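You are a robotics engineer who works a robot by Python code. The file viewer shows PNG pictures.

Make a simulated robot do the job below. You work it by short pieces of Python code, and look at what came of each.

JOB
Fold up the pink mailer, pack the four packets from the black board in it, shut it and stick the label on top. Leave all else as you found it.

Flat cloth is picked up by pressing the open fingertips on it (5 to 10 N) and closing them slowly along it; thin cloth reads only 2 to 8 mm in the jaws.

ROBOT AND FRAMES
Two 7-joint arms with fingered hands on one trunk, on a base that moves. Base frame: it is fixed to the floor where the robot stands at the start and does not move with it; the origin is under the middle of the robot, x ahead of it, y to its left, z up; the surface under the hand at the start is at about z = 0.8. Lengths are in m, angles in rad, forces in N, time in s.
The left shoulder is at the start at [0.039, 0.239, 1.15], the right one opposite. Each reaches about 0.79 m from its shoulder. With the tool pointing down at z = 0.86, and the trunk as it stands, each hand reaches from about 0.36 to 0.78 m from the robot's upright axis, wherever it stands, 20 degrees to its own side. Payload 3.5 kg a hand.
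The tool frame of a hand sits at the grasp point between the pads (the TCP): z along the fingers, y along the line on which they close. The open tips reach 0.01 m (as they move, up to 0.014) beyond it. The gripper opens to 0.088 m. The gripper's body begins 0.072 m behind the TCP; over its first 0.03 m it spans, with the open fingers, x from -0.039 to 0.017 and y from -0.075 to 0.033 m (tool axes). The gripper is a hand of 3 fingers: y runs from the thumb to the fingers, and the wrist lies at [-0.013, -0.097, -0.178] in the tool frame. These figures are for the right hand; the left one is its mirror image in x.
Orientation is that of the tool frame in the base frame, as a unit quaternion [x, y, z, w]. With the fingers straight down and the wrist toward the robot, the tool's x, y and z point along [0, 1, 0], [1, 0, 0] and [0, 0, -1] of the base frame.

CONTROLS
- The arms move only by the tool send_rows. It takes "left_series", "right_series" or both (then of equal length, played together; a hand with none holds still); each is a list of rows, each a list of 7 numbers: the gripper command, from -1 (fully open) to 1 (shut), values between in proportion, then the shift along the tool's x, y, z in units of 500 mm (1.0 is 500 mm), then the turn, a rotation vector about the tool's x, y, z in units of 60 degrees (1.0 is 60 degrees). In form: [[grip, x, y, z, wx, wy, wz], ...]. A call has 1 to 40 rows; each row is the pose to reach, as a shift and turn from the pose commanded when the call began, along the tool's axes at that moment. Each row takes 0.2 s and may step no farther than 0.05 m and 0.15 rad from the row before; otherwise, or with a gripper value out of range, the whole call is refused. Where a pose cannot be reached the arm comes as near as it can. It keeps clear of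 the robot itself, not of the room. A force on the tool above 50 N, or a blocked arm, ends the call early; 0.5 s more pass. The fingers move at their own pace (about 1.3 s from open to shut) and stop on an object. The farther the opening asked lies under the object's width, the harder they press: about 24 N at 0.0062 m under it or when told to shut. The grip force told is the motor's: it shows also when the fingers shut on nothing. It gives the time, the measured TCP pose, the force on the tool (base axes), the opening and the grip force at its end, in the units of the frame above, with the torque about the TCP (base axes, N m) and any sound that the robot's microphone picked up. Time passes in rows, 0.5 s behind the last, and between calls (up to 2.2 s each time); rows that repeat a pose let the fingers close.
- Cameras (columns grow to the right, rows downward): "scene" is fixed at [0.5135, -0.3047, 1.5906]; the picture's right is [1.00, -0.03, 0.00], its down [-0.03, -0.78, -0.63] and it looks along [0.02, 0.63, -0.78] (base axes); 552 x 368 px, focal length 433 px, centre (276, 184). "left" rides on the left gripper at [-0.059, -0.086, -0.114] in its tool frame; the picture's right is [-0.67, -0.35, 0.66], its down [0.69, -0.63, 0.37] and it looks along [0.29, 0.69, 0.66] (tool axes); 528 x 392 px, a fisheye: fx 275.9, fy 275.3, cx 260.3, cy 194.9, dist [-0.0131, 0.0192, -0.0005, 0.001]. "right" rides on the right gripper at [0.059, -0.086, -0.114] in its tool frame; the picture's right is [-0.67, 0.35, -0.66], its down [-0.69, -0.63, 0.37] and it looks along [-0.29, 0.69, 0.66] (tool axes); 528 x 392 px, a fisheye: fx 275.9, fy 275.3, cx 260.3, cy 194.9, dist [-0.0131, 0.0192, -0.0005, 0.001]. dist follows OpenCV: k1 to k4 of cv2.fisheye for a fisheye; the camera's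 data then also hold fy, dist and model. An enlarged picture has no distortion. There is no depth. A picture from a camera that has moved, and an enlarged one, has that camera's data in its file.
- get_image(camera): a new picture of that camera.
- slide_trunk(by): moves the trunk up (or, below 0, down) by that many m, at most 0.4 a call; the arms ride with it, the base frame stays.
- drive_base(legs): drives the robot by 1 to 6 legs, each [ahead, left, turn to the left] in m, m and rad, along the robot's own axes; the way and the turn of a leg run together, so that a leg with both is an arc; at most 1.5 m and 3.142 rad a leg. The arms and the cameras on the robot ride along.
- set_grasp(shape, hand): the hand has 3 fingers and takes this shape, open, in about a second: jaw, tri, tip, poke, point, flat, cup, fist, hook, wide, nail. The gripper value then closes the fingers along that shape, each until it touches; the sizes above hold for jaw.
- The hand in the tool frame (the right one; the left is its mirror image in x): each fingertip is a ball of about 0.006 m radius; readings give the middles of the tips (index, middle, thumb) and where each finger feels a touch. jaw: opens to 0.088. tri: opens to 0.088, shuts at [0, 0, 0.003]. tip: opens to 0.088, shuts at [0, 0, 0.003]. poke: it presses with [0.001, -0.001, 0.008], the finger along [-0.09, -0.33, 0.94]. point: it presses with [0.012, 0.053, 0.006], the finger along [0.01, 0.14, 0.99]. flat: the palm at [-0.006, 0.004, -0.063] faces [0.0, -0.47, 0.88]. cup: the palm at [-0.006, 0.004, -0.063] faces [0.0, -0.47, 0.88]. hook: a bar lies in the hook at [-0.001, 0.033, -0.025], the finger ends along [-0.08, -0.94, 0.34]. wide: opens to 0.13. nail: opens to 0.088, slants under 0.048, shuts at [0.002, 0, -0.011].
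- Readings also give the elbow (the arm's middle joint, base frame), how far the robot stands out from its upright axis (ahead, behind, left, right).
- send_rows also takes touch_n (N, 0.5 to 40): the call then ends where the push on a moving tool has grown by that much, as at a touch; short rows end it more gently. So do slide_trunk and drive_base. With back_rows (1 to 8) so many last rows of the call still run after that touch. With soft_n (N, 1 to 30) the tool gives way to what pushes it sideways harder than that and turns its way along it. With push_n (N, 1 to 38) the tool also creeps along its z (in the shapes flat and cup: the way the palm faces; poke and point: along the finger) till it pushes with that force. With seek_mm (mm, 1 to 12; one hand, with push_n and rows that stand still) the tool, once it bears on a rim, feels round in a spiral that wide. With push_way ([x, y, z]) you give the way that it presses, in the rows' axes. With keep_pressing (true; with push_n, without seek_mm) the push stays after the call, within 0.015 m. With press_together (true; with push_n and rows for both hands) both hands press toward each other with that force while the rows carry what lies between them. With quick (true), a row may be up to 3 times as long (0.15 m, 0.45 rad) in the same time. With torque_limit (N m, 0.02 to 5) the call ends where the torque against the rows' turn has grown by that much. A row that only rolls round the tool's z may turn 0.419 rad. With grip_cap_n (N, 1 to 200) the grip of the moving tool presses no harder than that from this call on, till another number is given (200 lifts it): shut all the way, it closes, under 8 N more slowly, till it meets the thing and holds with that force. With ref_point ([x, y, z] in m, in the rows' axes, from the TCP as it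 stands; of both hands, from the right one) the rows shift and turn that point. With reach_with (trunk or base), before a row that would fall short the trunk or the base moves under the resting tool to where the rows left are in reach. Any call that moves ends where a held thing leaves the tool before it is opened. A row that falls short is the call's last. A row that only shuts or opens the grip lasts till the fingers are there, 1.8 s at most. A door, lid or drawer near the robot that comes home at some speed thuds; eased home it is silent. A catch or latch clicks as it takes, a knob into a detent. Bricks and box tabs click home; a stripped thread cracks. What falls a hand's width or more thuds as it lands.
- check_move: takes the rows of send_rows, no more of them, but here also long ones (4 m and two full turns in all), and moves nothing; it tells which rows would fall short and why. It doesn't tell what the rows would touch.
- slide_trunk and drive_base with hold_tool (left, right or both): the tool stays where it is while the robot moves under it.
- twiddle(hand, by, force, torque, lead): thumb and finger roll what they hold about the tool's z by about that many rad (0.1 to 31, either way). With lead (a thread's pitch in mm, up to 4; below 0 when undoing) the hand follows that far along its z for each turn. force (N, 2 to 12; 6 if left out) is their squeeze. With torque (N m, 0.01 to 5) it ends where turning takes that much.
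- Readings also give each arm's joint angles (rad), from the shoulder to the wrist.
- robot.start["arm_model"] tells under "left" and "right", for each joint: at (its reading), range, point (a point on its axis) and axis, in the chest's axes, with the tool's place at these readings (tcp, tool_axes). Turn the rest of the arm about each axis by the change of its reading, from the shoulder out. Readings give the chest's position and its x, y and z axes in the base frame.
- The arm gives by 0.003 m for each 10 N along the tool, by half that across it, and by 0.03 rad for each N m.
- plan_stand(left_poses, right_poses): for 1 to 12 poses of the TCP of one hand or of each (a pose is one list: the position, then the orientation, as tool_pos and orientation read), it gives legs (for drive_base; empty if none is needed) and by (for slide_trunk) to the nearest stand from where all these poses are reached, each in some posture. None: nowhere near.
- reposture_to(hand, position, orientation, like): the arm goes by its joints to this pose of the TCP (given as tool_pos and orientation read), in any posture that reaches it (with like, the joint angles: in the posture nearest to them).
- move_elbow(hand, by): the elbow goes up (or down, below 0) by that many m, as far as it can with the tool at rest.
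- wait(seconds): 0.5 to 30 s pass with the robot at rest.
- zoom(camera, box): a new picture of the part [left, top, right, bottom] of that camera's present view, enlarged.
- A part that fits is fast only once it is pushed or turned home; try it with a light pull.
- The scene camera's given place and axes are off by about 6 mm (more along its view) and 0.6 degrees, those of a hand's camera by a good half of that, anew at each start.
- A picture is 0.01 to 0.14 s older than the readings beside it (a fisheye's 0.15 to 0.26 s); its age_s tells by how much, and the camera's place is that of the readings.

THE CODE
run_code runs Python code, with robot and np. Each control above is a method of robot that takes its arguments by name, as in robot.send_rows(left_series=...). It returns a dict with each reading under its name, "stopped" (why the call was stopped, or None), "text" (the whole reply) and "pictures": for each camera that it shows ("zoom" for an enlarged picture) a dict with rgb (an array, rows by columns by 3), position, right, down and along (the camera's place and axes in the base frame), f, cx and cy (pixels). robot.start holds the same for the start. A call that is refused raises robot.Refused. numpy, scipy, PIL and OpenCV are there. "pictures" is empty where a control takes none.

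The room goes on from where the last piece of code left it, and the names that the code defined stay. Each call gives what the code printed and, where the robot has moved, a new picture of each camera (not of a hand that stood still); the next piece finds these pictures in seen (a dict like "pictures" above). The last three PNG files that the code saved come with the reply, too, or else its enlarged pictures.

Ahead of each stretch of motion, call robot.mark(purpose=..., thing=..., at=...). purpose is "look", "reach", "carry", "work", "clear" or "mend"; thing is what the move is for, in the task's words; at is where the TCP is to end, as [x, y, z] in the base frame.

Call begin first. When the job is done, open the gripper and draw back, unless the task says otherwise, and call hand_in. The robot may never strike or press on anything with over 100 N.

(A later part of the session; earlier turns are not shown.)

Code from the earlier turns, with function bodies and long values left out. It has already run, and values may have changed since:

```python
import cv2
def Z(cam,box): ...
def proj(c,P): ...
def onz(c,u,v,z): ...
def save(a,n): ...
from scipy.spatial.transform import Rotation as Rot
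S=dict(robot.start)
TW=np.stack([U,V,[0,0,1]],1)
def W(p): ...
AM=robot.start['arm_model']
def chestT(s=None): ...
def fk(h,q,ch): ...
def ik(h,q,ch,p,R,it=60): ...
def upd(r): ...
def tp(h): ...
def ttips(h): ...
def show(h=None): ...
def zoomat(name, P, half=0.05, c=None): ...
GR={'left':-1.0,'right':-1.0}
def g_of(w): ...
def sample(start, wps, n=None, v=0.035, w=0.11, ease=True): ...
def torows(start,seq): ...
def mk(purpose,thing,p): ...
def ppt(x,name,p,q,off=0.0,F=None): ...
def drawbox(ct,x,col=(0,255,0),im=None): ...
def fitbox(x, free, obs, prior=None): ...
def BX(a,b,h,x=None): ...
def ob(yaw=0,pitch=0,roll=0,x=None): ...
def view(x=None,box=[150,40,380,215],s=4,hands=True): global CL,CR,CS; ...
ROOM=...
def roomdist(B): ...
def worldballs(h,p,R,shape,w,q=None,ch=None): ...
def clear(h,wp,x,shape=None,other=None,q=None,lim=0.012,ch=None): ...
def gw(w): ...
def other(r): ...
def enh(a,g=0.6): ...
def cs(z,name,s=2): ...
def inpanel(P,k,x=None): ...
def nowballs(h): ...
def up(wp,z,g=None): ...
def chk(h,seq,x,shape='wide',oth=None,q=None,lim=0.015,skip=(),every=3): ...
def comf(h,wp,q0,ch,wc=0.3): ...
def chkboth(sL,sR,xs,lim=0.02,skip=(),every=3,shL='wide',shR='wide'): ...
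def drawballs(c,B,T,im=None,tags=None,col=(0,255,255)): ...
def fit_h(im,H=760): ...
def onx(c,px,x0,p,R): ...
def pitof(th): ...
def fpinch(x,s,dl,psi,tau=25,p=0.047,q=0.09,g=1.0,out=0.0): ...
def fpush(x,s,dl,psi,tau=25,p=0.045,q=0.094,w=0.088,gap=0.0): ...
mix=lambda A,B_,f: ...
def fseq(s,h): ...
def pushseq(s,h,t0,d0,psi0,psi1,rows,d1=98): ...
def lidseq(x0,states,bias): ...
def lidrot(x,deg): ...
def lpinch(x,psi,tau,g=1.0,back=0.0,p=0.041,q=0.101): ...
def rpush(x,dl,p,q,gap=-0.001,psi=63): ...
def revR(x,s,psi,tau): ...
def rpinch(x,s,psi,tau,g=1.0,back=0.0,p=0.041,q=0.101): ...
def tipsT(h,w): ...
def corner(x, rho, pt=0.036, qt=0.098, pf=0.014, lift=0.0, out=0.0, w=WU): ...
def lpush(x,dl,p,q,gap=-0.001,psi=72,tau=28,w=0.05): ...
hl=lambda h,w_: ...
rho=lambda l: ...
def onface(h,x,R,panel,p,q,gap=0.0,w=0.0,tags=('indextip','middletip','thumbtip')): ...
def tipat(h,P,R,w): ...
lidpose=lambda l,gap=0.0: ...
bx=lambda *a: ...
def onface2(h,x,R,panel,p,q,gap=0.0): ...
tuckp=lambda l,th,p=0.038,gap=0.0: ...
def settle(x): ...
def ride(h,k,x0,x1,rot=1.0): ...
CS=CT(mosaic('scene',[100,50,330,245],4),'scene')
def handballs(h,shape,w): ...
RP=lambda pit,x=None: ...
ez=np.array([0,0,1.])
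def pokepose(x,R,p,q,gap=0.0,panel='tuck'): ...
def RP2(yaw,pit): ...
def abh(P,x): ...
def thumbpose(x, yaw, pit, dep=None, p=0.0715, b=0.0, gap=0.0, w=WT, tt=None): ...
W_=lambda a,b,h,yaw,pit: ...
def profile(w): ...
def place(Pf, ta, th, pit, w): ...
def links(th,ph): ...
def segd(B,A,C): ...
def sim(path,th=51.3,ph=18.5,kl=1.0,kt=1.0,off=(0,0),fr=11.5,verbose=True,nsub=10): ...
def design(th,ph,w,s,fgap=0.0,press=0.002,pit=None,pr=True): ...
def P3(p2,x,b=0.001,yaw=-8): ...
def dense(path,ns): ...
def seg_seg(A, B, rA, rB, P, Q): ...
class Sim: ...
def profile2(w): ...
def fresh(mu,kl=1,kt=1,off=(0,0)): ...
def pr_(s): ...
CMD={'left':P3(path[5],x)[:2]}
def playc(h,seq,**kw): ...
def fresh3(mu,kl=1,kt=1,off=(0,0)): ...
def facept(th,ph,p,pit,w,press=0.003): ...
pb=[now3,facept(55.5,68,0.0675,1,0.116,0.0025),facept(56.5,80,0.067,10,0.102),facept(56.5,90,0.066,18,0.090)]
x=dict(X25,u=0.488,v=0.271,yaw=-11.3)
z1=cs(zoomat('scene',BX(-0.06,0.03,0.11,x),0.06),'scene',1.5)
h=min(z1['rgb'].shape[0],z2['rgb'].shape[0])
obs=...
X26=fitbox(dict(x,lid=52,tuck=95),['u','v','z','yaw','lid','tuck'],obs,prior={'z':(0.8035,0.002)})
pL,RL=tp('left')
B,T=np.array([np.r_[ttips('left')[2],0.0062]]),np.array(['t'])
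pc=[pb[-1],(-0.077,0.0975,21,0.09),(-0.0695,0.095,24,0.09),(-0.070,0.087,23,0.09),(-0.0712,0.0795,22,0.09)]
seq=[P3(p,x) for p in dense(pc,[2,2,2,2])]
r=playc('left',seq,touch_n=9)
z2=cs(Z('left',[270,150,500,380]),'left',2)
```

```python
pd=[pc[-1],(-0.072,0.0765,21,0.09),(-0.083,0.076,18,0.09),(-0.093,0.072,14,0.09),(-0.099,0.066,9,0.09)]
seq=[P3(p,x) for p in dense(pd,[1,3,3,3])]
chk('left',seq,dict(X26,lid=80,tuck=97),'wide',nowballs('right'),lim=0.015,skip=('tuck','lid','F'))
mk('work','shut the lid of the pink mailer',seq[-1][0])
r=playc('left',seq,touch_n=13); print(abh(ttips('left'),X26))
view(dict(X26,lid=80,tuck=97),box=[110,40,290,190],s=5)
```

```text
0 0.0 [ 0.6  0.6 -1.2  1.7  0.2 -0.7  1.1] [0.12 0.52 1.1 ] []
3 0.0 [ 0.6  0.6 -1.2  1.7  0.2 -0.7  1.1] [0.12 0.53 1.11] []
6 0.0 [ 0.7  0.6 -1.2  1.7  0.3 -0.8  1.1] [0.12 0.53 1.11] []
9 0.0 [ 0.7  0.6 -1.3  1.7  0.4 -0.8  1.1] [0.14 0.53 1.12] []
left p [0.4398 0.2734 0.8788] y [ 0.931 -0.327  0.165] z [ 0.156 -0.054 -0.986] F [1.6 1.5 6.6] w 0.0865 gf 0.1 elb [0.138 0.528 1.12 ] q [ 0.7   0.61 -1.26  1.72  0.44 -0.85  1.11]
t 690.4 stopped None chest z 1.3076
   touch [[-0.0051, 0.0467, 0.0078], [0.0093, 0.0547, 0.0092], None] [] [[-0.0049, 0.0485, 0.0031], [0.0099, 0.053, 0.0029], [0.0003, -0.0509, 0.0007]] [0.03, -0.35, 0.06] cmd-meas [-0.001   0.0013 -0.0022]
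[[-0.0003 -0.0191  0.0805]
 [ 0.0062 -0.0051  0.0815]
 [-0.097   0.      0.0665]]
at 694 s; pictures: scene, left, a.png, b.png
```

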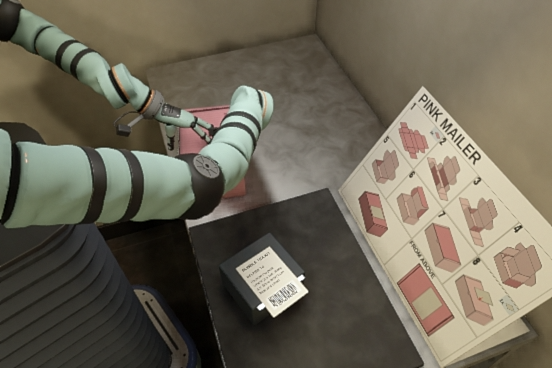

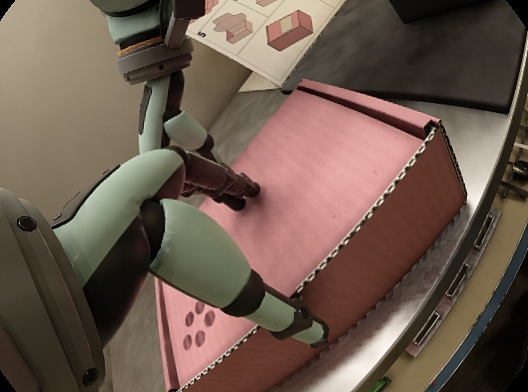

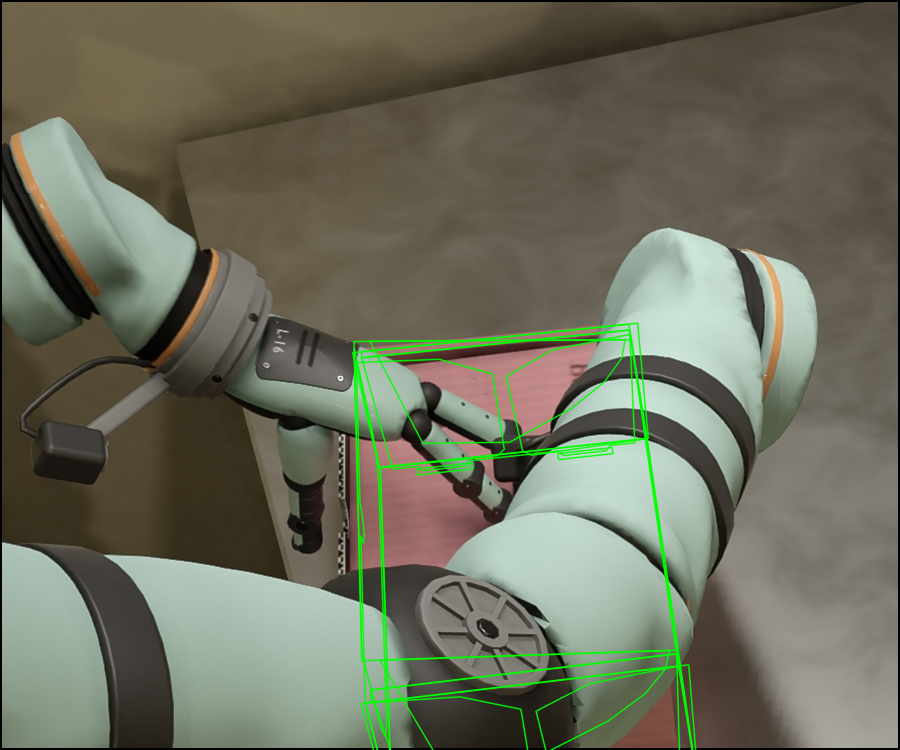

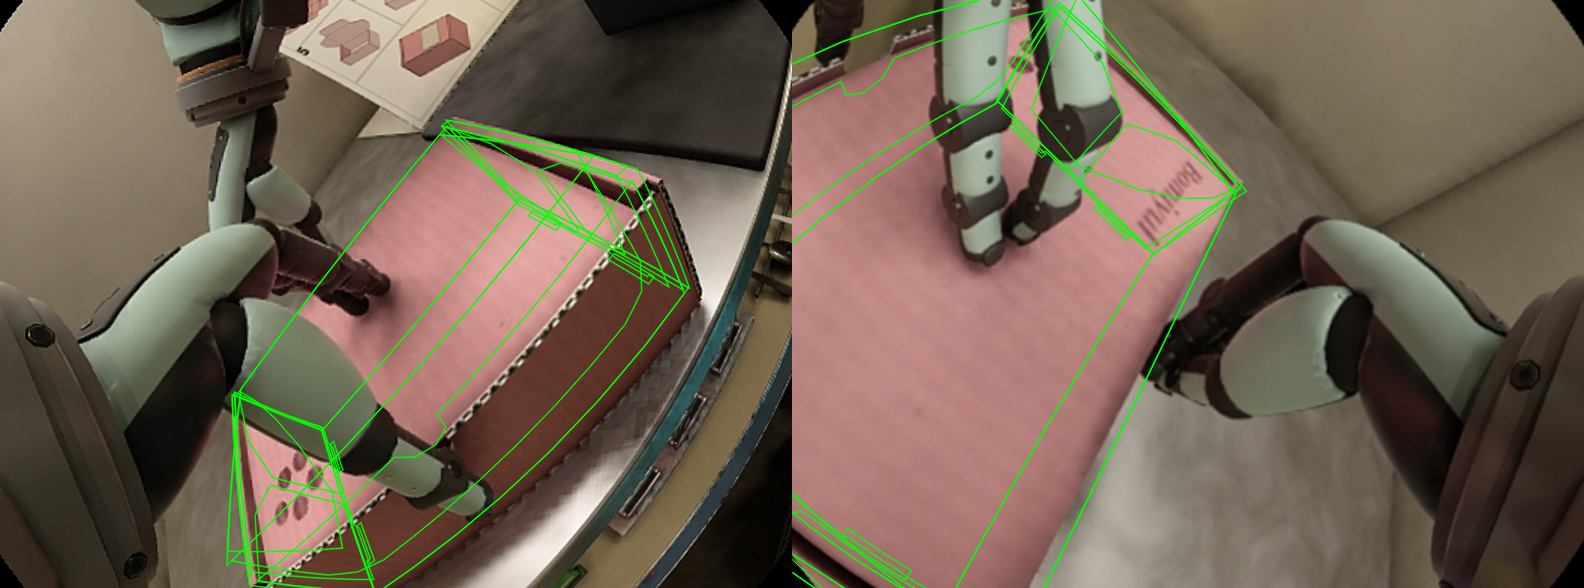

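```python
z1=cs(Z('scene',[205,225,325,325]),'scene',2); save(z1['rgb'],'a.png'); ZL=z1
z2=cs(Z('scene',[385,190,535,350]),'scene',2); save(z2['rgb'],'b.png')
print(z1['rgb'].shape)
```

```text
(736, 1104, 3)
at 697 s; pictures: a.png, b.png
```

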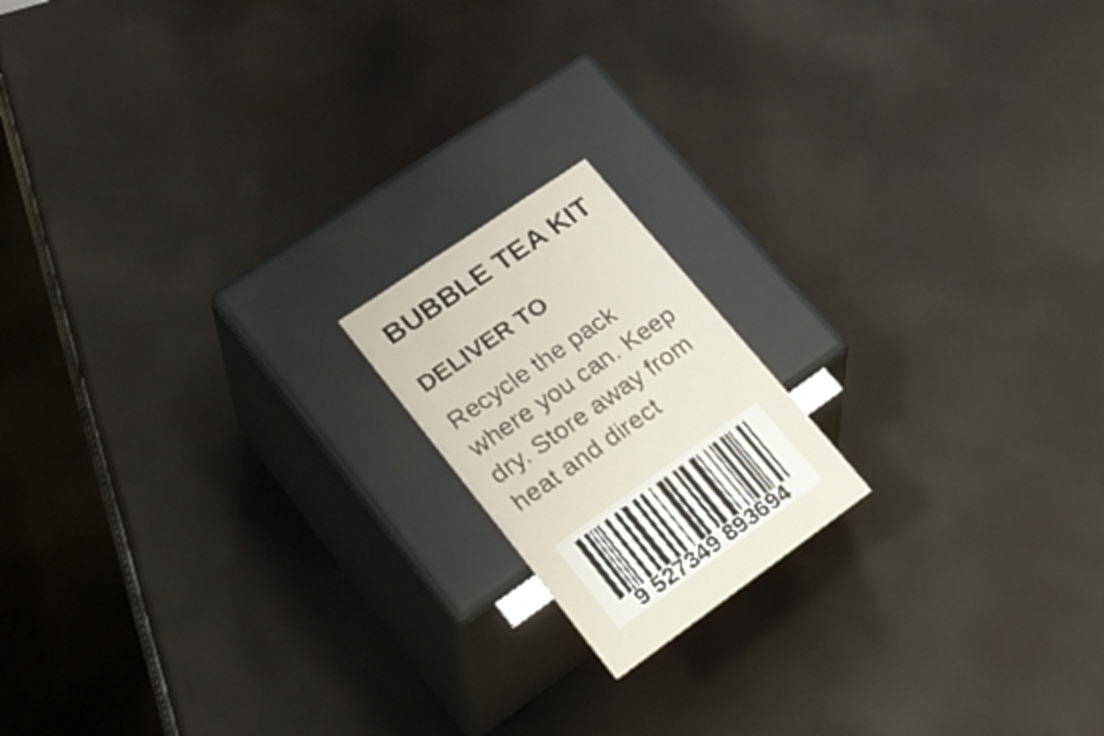

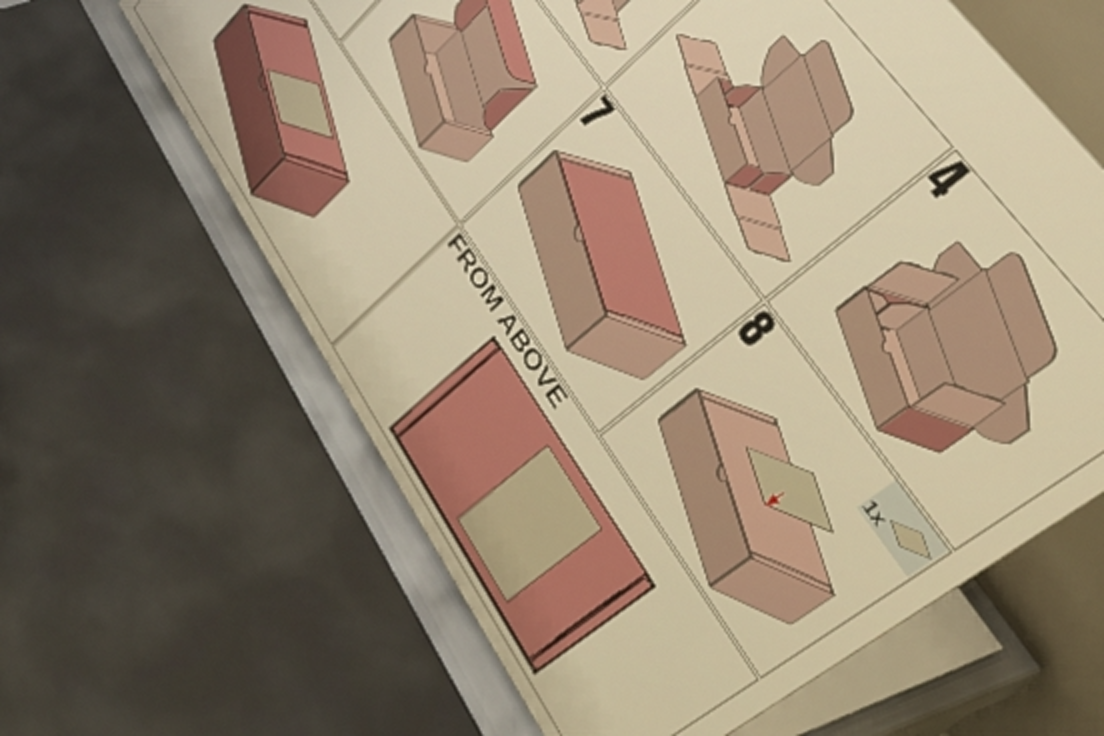

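```python
ZLAB=0.8915
L1,L4,L3,L2=[onz(ZL,*p,ZLAB) for p in ((339,321),(585,158),(872,490),(618,680))] if True else None
print(L1,L4,L3,L2,np.linalg.norm(L1-L2),np.linalg.norm(L4-L3),np.linalg.norm(L1-L4),np.linalg.norm(L2-L3))
ef=((L1-L2)+(L4-L3)); ef/=np.linalg.norm(ef); ew=np.array([ef[1],-ef[0],0]); print(np.degrees(np.arctan2(ef[1],ef[0])))
for nm,p in (('barL_out',(514,627)),('barL_in',(495,604)),('barR_out',(843,390)),('barR_in',(825,367)),('dispL',(455,612)),('dispR',(846,347))):
    P=onz(ZL,*p,ZLAB); print(nm,round((P-L2)@ef,4),round((P-L2)@ew,4))
def Rpu(ef,gam):
    ew=np.array([ef[1],-ef[0],0]); z=np.cos(np.radians(gam))*ef+np.sin(np.radians(gam))*ew; y=np.array([0,0,-1.]); return np.c_[np.cross(y,z),y,z]
X27=dict(X26,u=0.483,lid=90,tuck=90)
ch=chestT(); ea=BX(1,0,0,X27)-BX(0,0,0,X27); eb=BX(0,1,0,X27)-BX(0,0,0,X27)
rng=np.random.default_rng(0); rg=np.array(AM['right']['range'])
def sols(h,p,R,n=14):
    out=[]
    for i in range(n):
        q,c=comf(h,(p,R,0),rng.uniform(rg[:,0]*0.7,rg[:,1]*0.7),ch,wc=0.02)
        if np.linalg.norm(fk(h,q,ch)[0]-p)<0.002 and not any(np.abs(q-o[0]).max()<0.5 for o in out): out.append((q,c))
    return sorted(out,key=lambda o:o[1])
for gam in (55,70,85):
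    Pp=L2+0.009*ef+0.014*ew; Rp=Rpu(ef,gam)
    be=np.radians(20); f=-ea*np.cos(be)-ez*np.sin(be); Rt=Rot.from_rotvec(-eb*be).as_matrix()@Rpu(-ea,gam)
    Pt=BX(-0.057,-0.018-0.038+0.014,0.079,X27)-0.105*f
    print(gam,np.round(Pp,3),np.round(Pt,3),np.round(Rt[:,2],2))
    for nm,(p,R) in (('pick',(Pp,Rp)),('place',(Pt,Rt))):
        for q,c in sols('right',p,R)[:3]: print('   ',nm,np.round(q,2),round(c,1),np.round(fk('right',q,ch)[2][3],2))
```

```text
[ 0.4441 -0.0711  0.8915] [ 0.5163 -0.0483  0.8915] [ 0.5501 -0.1572  0.8915] [ 0.4777 -0.1802  0.8915] 0.11418495780760028 0.1140064366196613 0.07576070640167565 0.07590993449516586
107.17016200662064
barL_out 0.0246 -0.0115
barL_in 0.0317 -0.0118
barR_out 0.0248 0.087
barR_in 0.0322 0.0874
dispL 0.0357 -0.0203
dispR 0.0332 0.0949
55 [ 0.488 -0.167  0.892] [0.516 0.222 0.918] [-0.37  0.91 -0.2 ]
    pick [-0.36  0.32  0.45  1.68  1.71 -1.32  2.19] 0.0 [ 0.09 -0.24  1.04]
    pick [-0.47  0.88 -0.08  1.68  2.06 -0.6   1.93] 0.0 [ 0.13 -0.36  1.13]
    pick [-0.07  1.4  -0.97  1.7  -2.24 -0.38  0.28] 4.7 [ 0.25 -0.39  1.23]
    place [ 0.45  0.3  -0.38  1.31  1.5  -1.41  2.05] 0.0 [ 0.32 -0.12  1.06]
    place [ 0.65  0.59 -0.89  1.33  1.75 -0.98  2.03] 0.0 [ 0.38 -0.17  1.11]
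    place [ 1.43  0.57 -2.29  1.32 -2.3  -0.41  0.43] 12.0 [ 0.46 -0.08  1.28]
70 [ 0.488 -0.167  0.892] [0.516 0.222 0.918] [-0.13  0.98 -0.12]
    pick [-0.16  1.36 -0.88  1.83 -1.25 -0.4  -0.6 ] 3.4 [ 0.23 -0.39  1.22]
    pick [-0.43  1.12 -0.42  1.82  2.25  0.06  1.73] 11.0 [ 0.16 -0.39  1.18]
    pick [-0.47  1.05 -0.33  1.82 -2.25  0.06 -0.11] 11.0 [ 0.15 -0.38  1.16]
    place [ 0.31  0.3  -0.4   1.47  1.29 -1.15  2.18] 0.0 [ 0.28 -0.14  1.04]
    place [ 0.61  0.67 -1.02  1.49  1.44 -0.6   2.33] 0.0 [ 0.37 -0.19  1.11]
    place [ 1.27  0.69 -2.05  1.49 -1.37 -0.2  -0.66] 9.8 [ 0.46 -0.12  1.25]
85 [ 0.488 -0.167  0.892] [0.516 0.222 0.918] [ 0.11  0.99 -0.03]
    pick [-0.34  1.17 -0.62  1.93 -0.57 -0.54 -1.23] 0.2 [ 0.18 -0.39  1.18]
    pick [-0.53  0.8  -0.19  1.92  0.16 -0.35 -2.4 ] 1.5 [ 0.1  -0.35  1.12]
    pick [-0.51  0.2   0.27  1.92  1.04 -0.75  2.69] 4.1 [ 0.04 -0.22  1.04]
    place [ 0.21  0.3  -0.46  1.57  1.01 -0.87  2.4 ] 0.0 [ 0.25 -0.15  1.03]
    place [ 0.94  0.76 -1.65  1.6  -0.21 -0.34 -1.92] 1.8 [ 0.42 -0.17  1.18]
    place [ 1.03  0.74 -1.77  1.59  2.57  0.38  1.3 ] 28.3 [ 0.43 -0.16  1.2 ]
at 697 s; pictures: none, as the robot has not moved
```

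```python
for gam in (45,35,25):
    Pp=L2+0.010*ef+0.018*ew; Rp=Rpu(ef,gam)
    be=np.radians(17); f=-ea*np.cos(be)-ez*np.sin(be); Rt=Rot.from_rotvec(-eb*be).as_matrix()@Rpu(-ea,gam)
    Pt=BX(-0.057,-0.018-0.038+0.018,0.079,X27)-0.104*f
    print(gam,np.round(Pp,3),np.round(Pt,3),np.round(Rt[:,2],2))
    for nm,(p,R),q0 in (('pick',(Pp,Rp),[-0.3,0.5,0.3,1.6,1.8,-1.3,2.1]),('place',(Pt,Rt),[0.55,0.4,-0.6,1.3,1.6,-1.3,2.0])):
        q,c=comf('right',(p,R,0),np.array(q0),ch,wc=0.3); print('   ',nm,np.round(q,2),round(c,1),np.round(fk('right',q,ch)[2][3],2),clear('right',(p,R,g_of(0.025) if nm=='pick' else 1),X27,'jaw',None,q,0.012,ch)[2][:5])
print(ROOM)
```

```text
45 [ 0.492 -0.165  0.892] [0.517 0.226 0.913] [-0.53  0.82 -0.21]
    pick [-0.33  0.5   0.33  1.57  1.9  -1.33  2.08] 0.0 [ 0.12 -0.29  1.06] [(-7, 'index', 'label'), (-7, 'middle', 'label'), (-6, 'indextip', 'label'), (-6, 'middletip', 'label'), (-5, 'middletip', 'disp')]
    place [ 0.64  0.37 -0.58  1.09  1.76 -1.43  1.92] 0.0 [ 0.36 -0.11  1.09] [(3, 'middle', 'lid'), (6, 'middle', 'B'), (7, 'index', 'lid'), (9, 'index', 'B')]
35 [ 0.492 -0.165  0.892] [0.517 0.226 0.913] [-0.66  0.71 -0.24]
    pick [-0.26  0.58  0.3   1.45  2.03 -1.5   2.  ] 0.0 [ 0.15 -0.3   1.06] [(-7, 'index', 'label'), (-7, 'middle', 'label'), (-6, 'indextip', 'label'), (-6, 'middletip', 'label'), (-4, 'middletip', 'disp')]
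    place [ 0.76  0.33 -0.61  0.9   1.87 -1.58  1.82] 0.0 [ 0.38 -0.09  1.11] [(4, 'middle', 'lid'), (8, 'index', 'lid'), (8, 'middle', 'B'), (10, 'index', 'B')]
25 [ 0.492 -0.165  0.892] [0.517 0.226 0.913] [-0.77  0.58 -0.26]
    pick [-0.17  0.64  0.26  1.32  2.14 -1.67  1.94] 0.0 [ 0.18 -0.3   1.07] [(-7, 'index', 'label'), (-7, 'middle', 'label'), (-6, 'indextip', 'label'), (-6, 'middletip', 'label'), (-3, 'middletip', 'disp')]
    place [ 0.94  0.3  -0.83  0.64  2.09 -1.64  1.64] 0.0 [ 0.41 -0.05  1.15] [(5, 'middle', 'lid'), (8, 'middle', 'B'), (9, 'index', 'lid'), (11, 'index', 'B')]
{'board': ([(0.382, 0.105), (0.715, 0.105), (0.715, -0.35), (0.382, -0.35)], 0.813), 'disp': ([(np.float64(0.41157820653567817), np.float64(-0.04861190742107601)), (np.float64(0.4490517314662782), np.float64(-0.16891043164010247)), (np.float64(0.5674407553008757), np.float64(-0.13203172456554377)), (np.float64(0.5299672303702757), np.float64(-0.011733200346517293))], 0.893), 'label': ([(np.float64(0.44408688568098853), np.float64(-0.07040756606617495)), (np.float64(0.4778986333157657), np.float64(-0.17985817845488633)), (np.float64(0.5499543284435902), np.float64(-0.15755368212258183)), (np.float64(0.5158389690348265), np.float64(-0.04894285655104601))], 0.893), 'table': ([(0.38, 0.71), (0.96, 0.71), (0.96, -0.37), (0.38, -0.37)], 0.8)}
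at 697 s; pictures: none, as the robot has not moved
```

```python
GAM=35; Rp=Rpu(ef,GAM); TP_=0.022
Ppin=L2+0.009*ef+TP_*ew
pick=(Ppin-Rp@np.array([0,0,0.003]),Rp,gw(0.028)); pre=(pick[0]-0.04*Rp[:,2],Rp,gw(0.028))
qn=np.array(S['right_joint angles']); pR,RR=tp('right')
q1,_=ik('right',qn,ch,pR+np.array([0.006,-0.01,0.06]),RR)
q3,_=comf('right',pre,np.array([-0.26,0.6,0.3,1.5,2.0,-1.5,2.0]),ch)
mid=(pre[0]-0.025*Rp[:,2]+np.array([0,-0.01,0.05]),Rp,0); q2,_=comf('right',mid,q3,ch)
print(np.round(q1,2),np.round(q2,2),np.round(q3,2))
wps=[(pR+np.array([0.004,-0.003,0.03]),RR,1.0)]
for f in np.linspace(0,0.9,10):
    q=q1+(q2-q1)*f; p,R,_,_=fk('right',q,ch); print(round(f,1),np.round(p,3),np.round(R[:,1],2),np.round(R[:,2],2)); wps.append((p,R,1.0+(gw(0.028)-1)*min(1,f*2)))
```

```text
[ 0.95  0.46 -1.04  1.16  1.46 -0.92 -0.05] [-0.33  0.65  0.51  1.45  2.2  -1.76  2.09] [-0.28  0.62  0.36  1.36  2.12 -1.57  1.94]
0.0 [0.57  0.251 0.926] [ 0.22  0.97 -0.  ] [ 0. -0. -1.]
0.1 [0.553 0.229 0.917] [ 0.46  0.89 -0.03] [-0.26  0.11 -0.96]
0.2 [0.543 0.202 0.913] [ 0.64  0.76 -0.12] [-0.47  0.26 -0.85]
0.3 [0.538 0.169 0.912] [ 0.75  0.6  -0.27] [-0.59  0.43 -0.69]
0.4 [0.537 0.129 0.911] [ 0.78  0.44 -0.44] [-0.62  0.6  -0.51]
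0.5 [0.537 0.08  0.911] [ 0.74  0.29 -0.61] [-0.57  0.75 -0.33]
0.6 [0.535 0.025 0.911] [ 0.63  0.16 -0.76] [-0.44  0.88 -0.18]
0.7 [ 0.529 -0.037  0.913] [ 0.49  0.07 -0.87] [-0.28  0.96 -0.07]
0.8 [ 0.518 -0.104  0.917] [ 0.32  0.02 -0.95] [-0.08  1.   -0.01]
0.9 [ 0.5   -0.172  0.926] [ 0.16 -0.   -0.99] [0.12 0.99 0.02]
at 697 s; pictures: none, as the robot has not moved
```

```python
Rq=lambda f:fk('right',q1+(q2-q1)*f,ch)[1]
g1=gw(0.028)
wr=[(pR+np.array([0.005,-0.003,0.035]),RR,1.0),(np.array([0.565,0.22,0.94]),Rq(0.1),1.0),(np.array([0.555,0.14,0.96]),Rq(0.3),0.9),(np.array([0.54,0.03,0.97]),Rq(0.53),0.7),(np.array([0.52,-0.09,0.972]),Rq(0.75),g1),(np.array([0.492,-0.19,0.958]),Rq(0.93),g1),(pre[0]-0.012*Rp[:,2]+np.array([0,0,0.028]),Rp,g1),pre]
pL,RL=CMD['left']
Rw=ob(-15,10,0,X27)
waitL=(BX(-0.07,0.035,0.135,X27),Rw,1.0)
wl=[(pL+np.array([0,0,0.032]),RL,GR['left']),waitL]
sR=sample((pR,RR,1.0),wr,v=0.04,w=0.125); N=len(sR); print(N)
sL=sample((pL,RL,GR['left']),wl,v=0.012); sL+=[sL[-1]]*(N-len(sL))
chkboth(sL,sR,X27,lim=0.02,every=3)
print(robot.check_move(left_series=torows(CMD['left'],sL),right_series=torows(tp('right'),sR))['text'])
```

```text
29
0 L 0.0 [ 0.7  0.6 -1.3  1.7  0.5 -0.9  1.1] [0.14 0.53 1.12] [(3, 'indextip', 'lid'), (3, 'middletip', 'lid'), (12, 'index', 'lid')] R 0.0 [ 0.9  0.4 -1.   1.   1.5 -0.8 -0.2] [(5, 'indextip', 'B'), (8, 'index', 'B'), (8, 'indextip', 'lid')]
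1 L 0.0 [ 0.7  0.6 -1.3  1.8  0.5 -0.9  1.1] [0.14 0.53 1.13] [(14, 'indextip', 'lid'), (14, 'middletip', 'lid'), (18, 'thumbtip', 'F')] R 0.0 [ 0.9  0.4 -1.   1.1  1.5 -0.9 -0.1] []
3 L 0.0 [ 0.8  0.7 -1.3  1.8  0.5 -0.9  1.1] [0.14 0.54 1.14] [] R 0.0 [ 0.9  0.5 -1.   1.2  1.6 -1.   0.1] []
6 L 0.0 [ 0.8  0.8 -1.3  1.9  0.6 -0.8  1. ] [0.13 0.57 1.17] [] R 0.0 [ 0.8  0.7 -0.9  1.3  1.8 -1.   0.4] []
9 L 0.0 [ 0.8  0.9 -1.3  1.9  0.6 -0.7  1. ] [0.12 0.58 1.18] [] R 0.0 [ 0.7  0.8 -0.9  1.3  1.9 -1.   0.6] []
12 L 0.0 [ 0.8  0.9 -1.3  1.9  0.6 -0.7  1. ] [0.12 0.58 1.18] [] R 0.0 [ 0.6  0.9 -0.8  1.4  2.1 -1.   0.7] []
15 L 0.0 [ 0.8  0.9 -1.3  1.9  0.6 -0.7  1. ] [0.12 0.58 1.18] [] R 0.0 [ 0.5  1.  -0.8  1.5  2.3 -0.9  0.9] []
18 L 0.0 [ 0.8  0.9 -1.3  1.9  0.6 -0.7  1. ] [0.12 0.58 1.18] [] R 0.0 [ 0.3  1.2 -0.7  1.5  2.5 -0.9  1. ] []
21 L 0.0 [ 0.8  0.9 -1.3  1.9  0.6 -0.7  1. ] [0.12 0.58 1.18] [] R 0.0 [ 0.1  1.3 -0.6  1.6  2.7 -0.9  1.1] []
24 L 0.0 [ 0.8  0.9 -1.3  1.9  0.6 -0.7  1. ] [0.12 0.58 1.18] [] R 0.0 [-0.2  1.3 -0.4  1.6  2.8 -0.9  1.2] []
27 L 0.0 [ 0.8  0.9 -1.3  1.9  0.6 -0.7  1. ] [0.12 0.58 1.18] [] R 0.0 [-0.3  1.2 -0.4  1.4  2.8 -0.9  1.4] []
28 L 0.0 [ 0.8  0.9 -1.3  1.9  0.6 -0.7  1. ] [0.12 0.58 1.18] [] R 0.0 [-0.3  1.2 -0.4  1.4  2.8 -0.9  1.4] [(15, 'middletip', 'label')]
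right hand would fall short: row 28, 29 (row 28: joint 6, 7 at its end (1 is at the shoulder); short by 0.004 m and 0.698 rad; another posture of the arm reaches the last pose; with reach_with the robot looks for a place from which the rows are in reach)
left fingertips at the last pose, as now bent (base frame): [[0.351, 0.421, 0.944], [0.355, 0.435, 0.943], [0.254, 0.441, 0.928]]
right fingertips at the last pose, as now bent (base frame): [[0.525, -0.047, 0.892], [0.51, -0.045, 0.886], [0.518, -0.048, 0.89]]
at 699 s; pictures: scene
```

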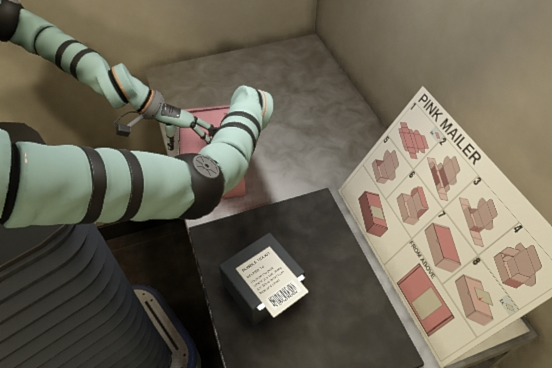

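```python
liftR=(pR+np.array([0.0,-0.02,0.09]),RR,1.0)
q1=qn.copy()
for f in (0.25,0.5,0.75,1): q1,_=ik('right',q1,ch,pR+(liftR[0]-pR)*f,RR)
mid=(pre[0]-0.012*Rp[:,2]+np.array([0,0,0.06]),Rp,g1); q2,c=comf('right',mid,np.array([-0.26,0.55,0.45,1.5,2.0,-1.6,2.0]),ch); print(np.round(q1,2),np.round(q2,2),c,mid[0])
for f in np.linspace(0,1,11):
    q=q1+(q2-q1)*f; p,R,P,_=fk('right',q,ch); B,T=worldballs('right',p,R,'wide',0.02,q,ch); D=roomdist(B); print(round(f,1),np.round(p,3),np.round(P[3],2),{k:round(v.min(),3) for k,v in D.items() if v.min()<0.06})
seq=sample(mid,[pre,pick],v=0.015); chk('right',seq,X27,'wide',None,q2,lim=0.005,skip=('label',))
```

```text
[ 0.96  0.54 -1.04  1.3   1.46 -0.98  0.06] [-0.35  0.66  0.47  1.54  2.18 -1.68  2.13] 1.7841169978326242e-08 [ 0.4792 -0.2174  0.9515]
0.0 [0.564 0.241 0.956] [ 0.43 -0.11  1.17] {}
0.1 [0.548 0.222 0.948] [ 0.41 -0.13  1.15] {}
0.2 [0.539 0.198 0.944] [ 0.39 -0.16  1.12] {}
0.3 [0.534 0.168 0.942] [ 0.37 -0.18  1.1 ] {}
0.4 [0.533 0.131 0.94 ] [ 0.34 -0.2   1.09] {}
0.5 [0.533 0.086 0.938] [ 0.31 -0.22  1.07] {}
0.6 [0.532 0.034 0.936] [ 0.28 -0.25  1.07] {'disp': np.float64(0.028), 'label': np.float64(0.048)}
0.7 [ 0.528 -0.024  0.935] [ 0.24 -0.27  1.06] {'disp': np.float64(0.001), 'label': np.float64(0.015)}
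0.8 [ 0.518 -0.086  0.936] [ 0.21 -0.29  1.07] {'disp': np.float64(-0.0), 'label': np.float64(-0.0)}
0.9 [ 0.502 -0.152  0.941] [ 0.17 -0.31  1.07] {'disp': np.float64(0.013), 'label': np.float64(0.005)}
1.0 [ 0.479 -0.217  0.951] [ 0.13 -0.32  1.09] {'disp': np.float64(0.055), 'label': np.float64(0.044)}
0 0.0 [-0.3  0.6  0.5  1.5  2.2 -1.7  2.1] [ 0.14 -0.32  1.08] []
3 0.0 [-0.3  0.6  0.4  1.4  2.1 -1.7  2. ] [ 0.15 -0.3   1.07] []
6 0.0 [-0.2  0.5  0.4  1.4  2.  -1.6  2. ] [ 0.15 -0.28  1.06] []
7 0.0 [-0.2  0.5  0.4  1.4  2.  -1.6  2. ] [ 0.15 -0.28  1.05] [(-1, 'middletip', 'disp'), (3, 'middle', 'disp')]
at 699 s; pictures: none, as the robot has not moved
```

```python
liftR=(np.array([0.555,0.215,1.0]),mix(RR,Rq(0.12),1.0),g1)
sR=sample((pR,RR,1.0),[(pR+np.array([0.005,-0.003,0.035]),RR,1.0),liftR],v=0.022); N=len(sR)
sL=sample((pL,RL,GR['left']),wl,n=N); print(N)
chkboth(sL,sR,X27,lim=0.012,every=4)
mk('clear','the pink mailer',sL[-1][0])
r=upd(robot.send_rows(left_series=torows(CMD['left'],sL),right_series=torows(tp('right'),sR),grip_cap_n=10)); GR['left']=1.0; GR['right']=g1
CMD['left']=sL[-1][:2]; show(); print(other(r))
view(X27,box=[120,60,290,215],s=5)
```

```text
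8
0 L 0.0 [ 0.7  0.6 -1.3  1.7  0.5 -0.9  1.1] [0.14 0.53 1.12] [(3, 'indextip', 'lid'), (3, 'middletip', 'lid')] R 0.0 [ 0.9  0.3 -1.   1.   1.5 -0.8 -0.2] [(3, 'index', 'B'), (3, 'indextip', 'B'), (6, 'index', 'lid')]
4 L 0.0 [ 0.8  0.8 -1.3  1.9  0.6 -0.8  1.1] [0.13 0.56 1.15] [] R 0.0 [ 0.9  0.5 -1.   1.3  1.6 -1.   0.2] []
7 L 0.0 [ 0.8  0.9 -1.3  1.9  0.6 -0.7  1. ] [0.12 0.58 1.18] [] R 0.0 [ 0.9  0.7 -1.   1.4  1.7 -1.1  0.4] []
left p [0.4216 0.3186 0.938 ] y [ 0.885 -0.433  0.171] z [ 0.154 -0.073 -0.985] F [ 1.   0.4 -0.5] w 0.035 gf 0.1 elb [0.123 0.581 1.18 ] q [ 0.82  0.87 -1.3   1.92  0.65 -0.74  0.97]
right p [0.556  0.2143 1.0003] y [ 0.496  0.868 -0.03 ] z [-0.292  0.134 -0.947] F [-0.3  0.4 -0.7] w 0.0259 gf 0.1 elb [ 0.429 -0.154  1.191] q [ 0.95  0.69 -0.98  1.44  1.67 -1.04  0.42]
t 702.2 stopped None chest z 1.3068
[]
at 703 s; pictures: scene, right, left, a.png, b.png
```

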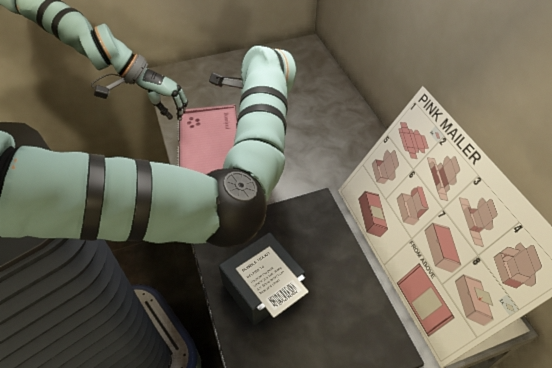

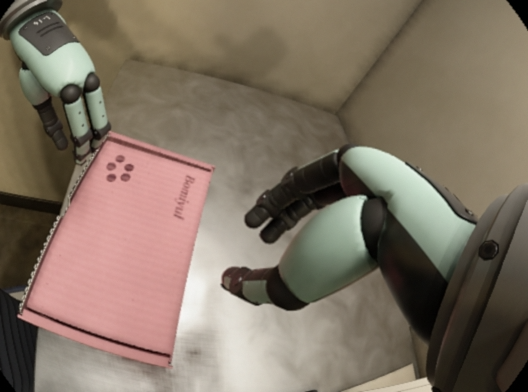

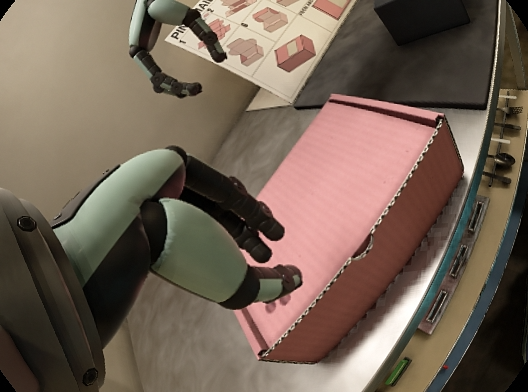

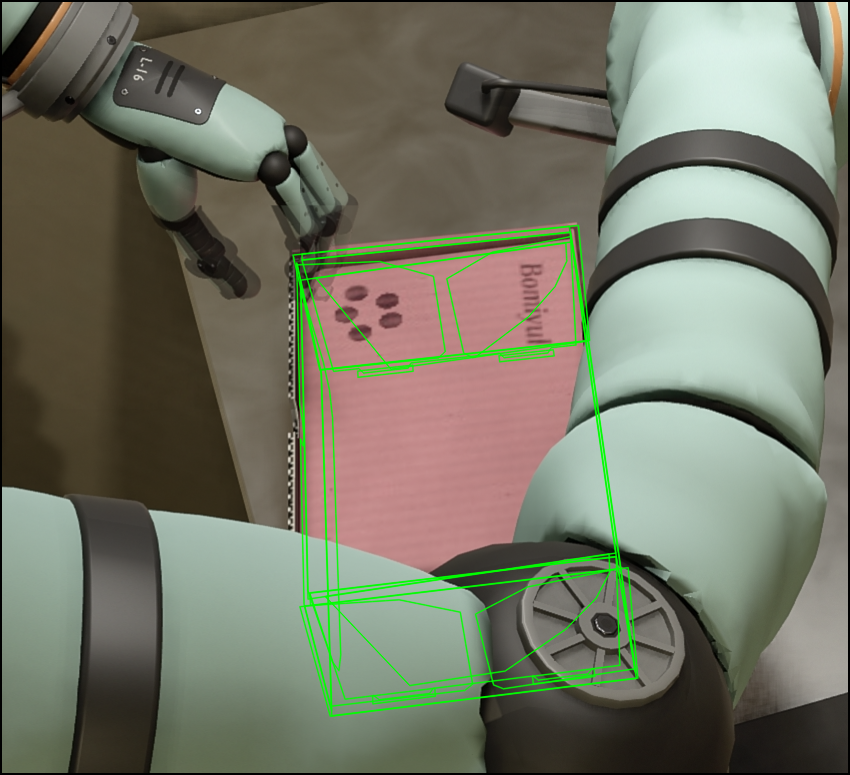

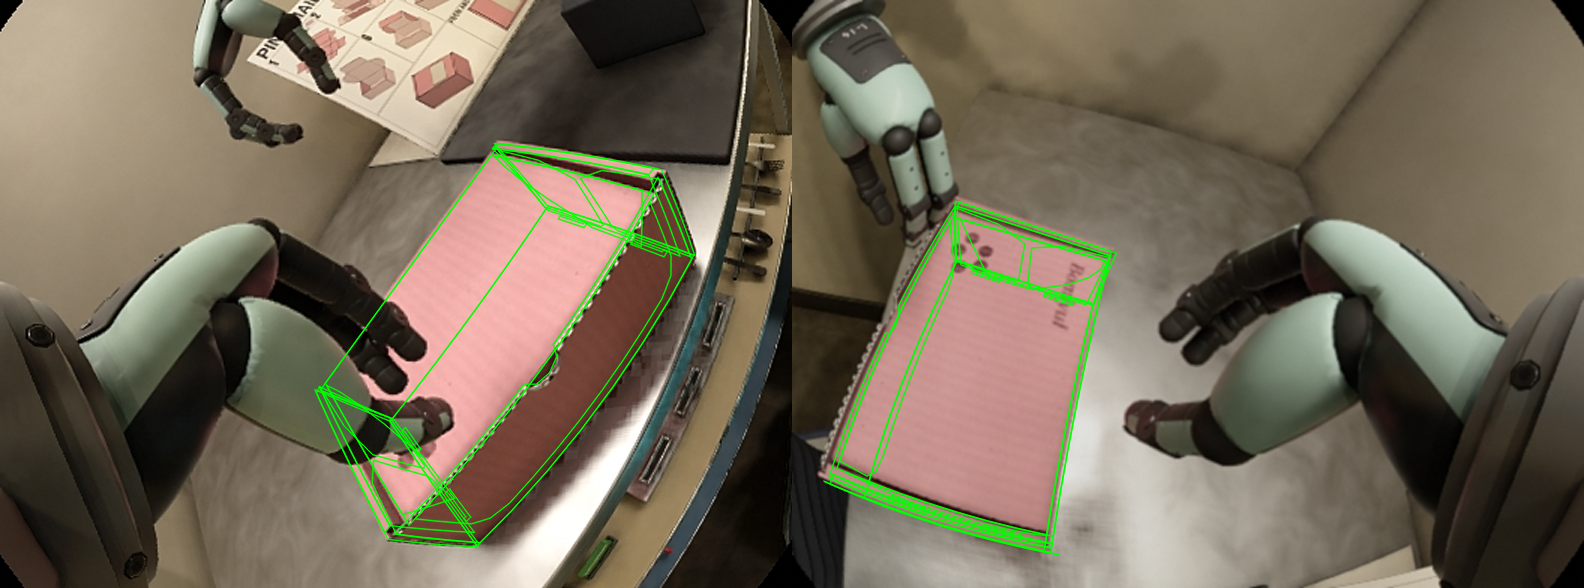

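```python
ch=chestT()
mid=(pre[0]-0.012*Rp[:,2]+np.array([0,0,0.105]),Rp,g1); q2,c=comf('right',mid,np.array([-0.35,0.62,0.55,1.6,2.1,-1.7,2.15]),ch); print(np.round(q2,2),c)
q1=np.array(S['right_joint angles'])
print(min(min(v.min() for k,v in roomdist(worldballs('right',*fk('right',q1+(q2-q1)*f,ch)[:2],'wide',0.02,q1+(q2-q1)*f,ch)[0]).items()) for f in np.linspace(0,1,21)))
mk('reach','the label',pre[0])
r=upd(robot.reposture_to(hand='right',position=W(mid[0]).tolist(),orientation=Rot.from_matrix(TW@Rp).as_quat().tolist(),like=q2.tolist()))
show('right'); print(other(r))
seq=sample(tp('right')+(g1,),[(pre[0]-0.006*Rp[:,2]+np.array([0,0,0.02]),Rp,g1),pre],v=0.025)
chk('right',seq,X27,'wide',lim=0.012); print(robot.check_move(right_series=torows(tp('right'),seq))['text'])
```

```text
[-0.33  0.61  0.6   1.67  2.21 -1.86  2.35] 0.001792784645836192
0.057789317183201135
right p [ 0.4799 -0.2186  0.9958] y [ 0.001  0.003 -1.   ] z [0.302 0.953 0.003] F [ 0.3 -0.4  0.2] w 0.0263 gf 0.0 elb [ 0.132 -0.33   1.097] q [-0.36  0.68  0.55  1.66  2.24 -1.76  2.29]
t 705.4 stopped None chest z 1.3064
[]
0 0.0 [-0.3  0.7  0.5  1.6  2.2 -1.8  2.3] [ 0.13 -0.33  1.09] []
3 0.0 [-0.3  0.6  0.5  1.5  2.1 -1.7  2.1] [ 0.14 -0.3   1.06] []
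5 0.0 [-0.2  0.5  0.5  1.4  2.  -1.7  2. ] [ 0.15 -0.29  1.05] []
every row is in reach
right fingertips at the last pose, as now bent (base frame): [[0.527, -0.043, 0.872], [0.513, -0.044, 0.872], [0.522, -0.045, 0.912]]
at 705 s; pictures: scene, right, left
```

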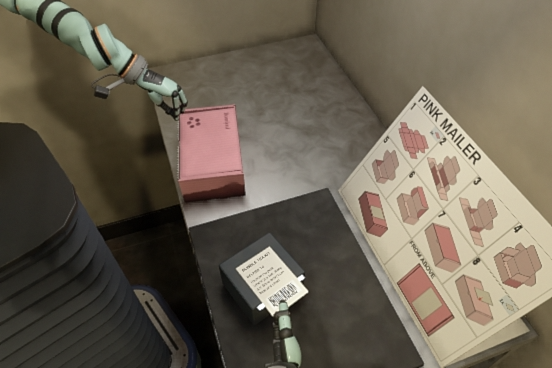

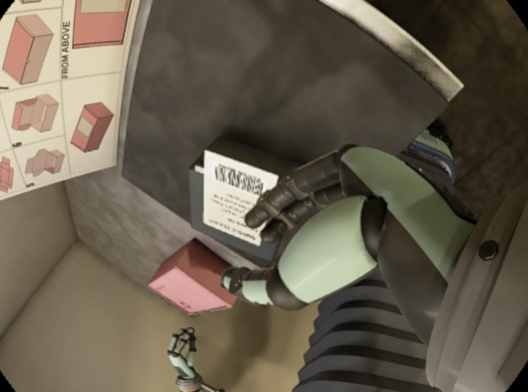

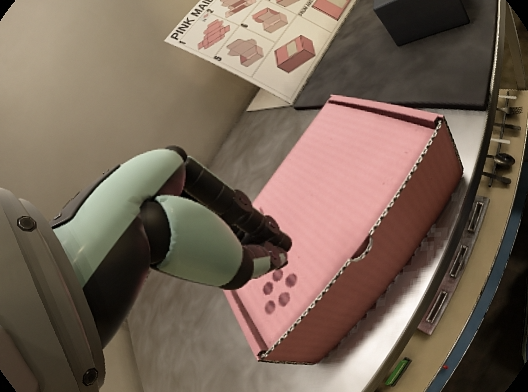

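```python
ZB=cs(Z('scene',[150,95,270,210]),'scene',2.5); save(ZB['rgb'],'a.png')
ZR1=cs(zoomat('right',(L1+L3)/2,0.075),'right',1.5)
mk('reach','the label',pre[0])
CMD['right']=tp('right')
r=playc('right',seq)
ZR2=cs(zoomat('right',(L2+L3)/2+0.03*ef,0.07),'right',1.5)
def drawlab(c,Ls,col=(0,255,0)):
    im=c['rgb'].copy(); P=np.concatenate([np.linspace(a,b,8) for a,b in zip(Ls,Ls[1:]+Ls[:1])]); Q=proj(c,P)
    for i in range(len(Q)-1): cv2.line(im,tuple((Q[i]*16).astype(int).tolist()),tuple((Q[i+1]*16).astype(int).tolist()),col,1,cv2.LINE_AA,4)
    return im
save(np.hstack([drawlab(ZR1,[L1,L4,L3,L2]),drawlab(ZR2,[L1,L4,L3,L2])]),'b.png'); print(ZR1['rgb'].shape)
```

```text
right p [ 0.4825 -0.2061  0.8908] y [-0.004 -0.005 -1.   ] z [ 0.31   0.951 -0.006] F [ 1.2  0.2 -1.1] w 0.0263 gf 0.0 elb [ 0.151 -0.283  1.056] q [-0.23  0.52  0.5   1.37  2.04 -1.74  2.02]
t 707.4 stopped None chest z 1.3065
   touch None [] [[0.0053, 0.0209, 0.0042], [-0.0095, 0.02, 0.0033], [-0.0003, -0.0198, 0.002]] [-0.01, -0.01, 0.01] cmd-meas [0.0004 0.0001 0.0007]
(792, 792, 3)
at 707 s; pictures: scene, right, a.png, b.png
```

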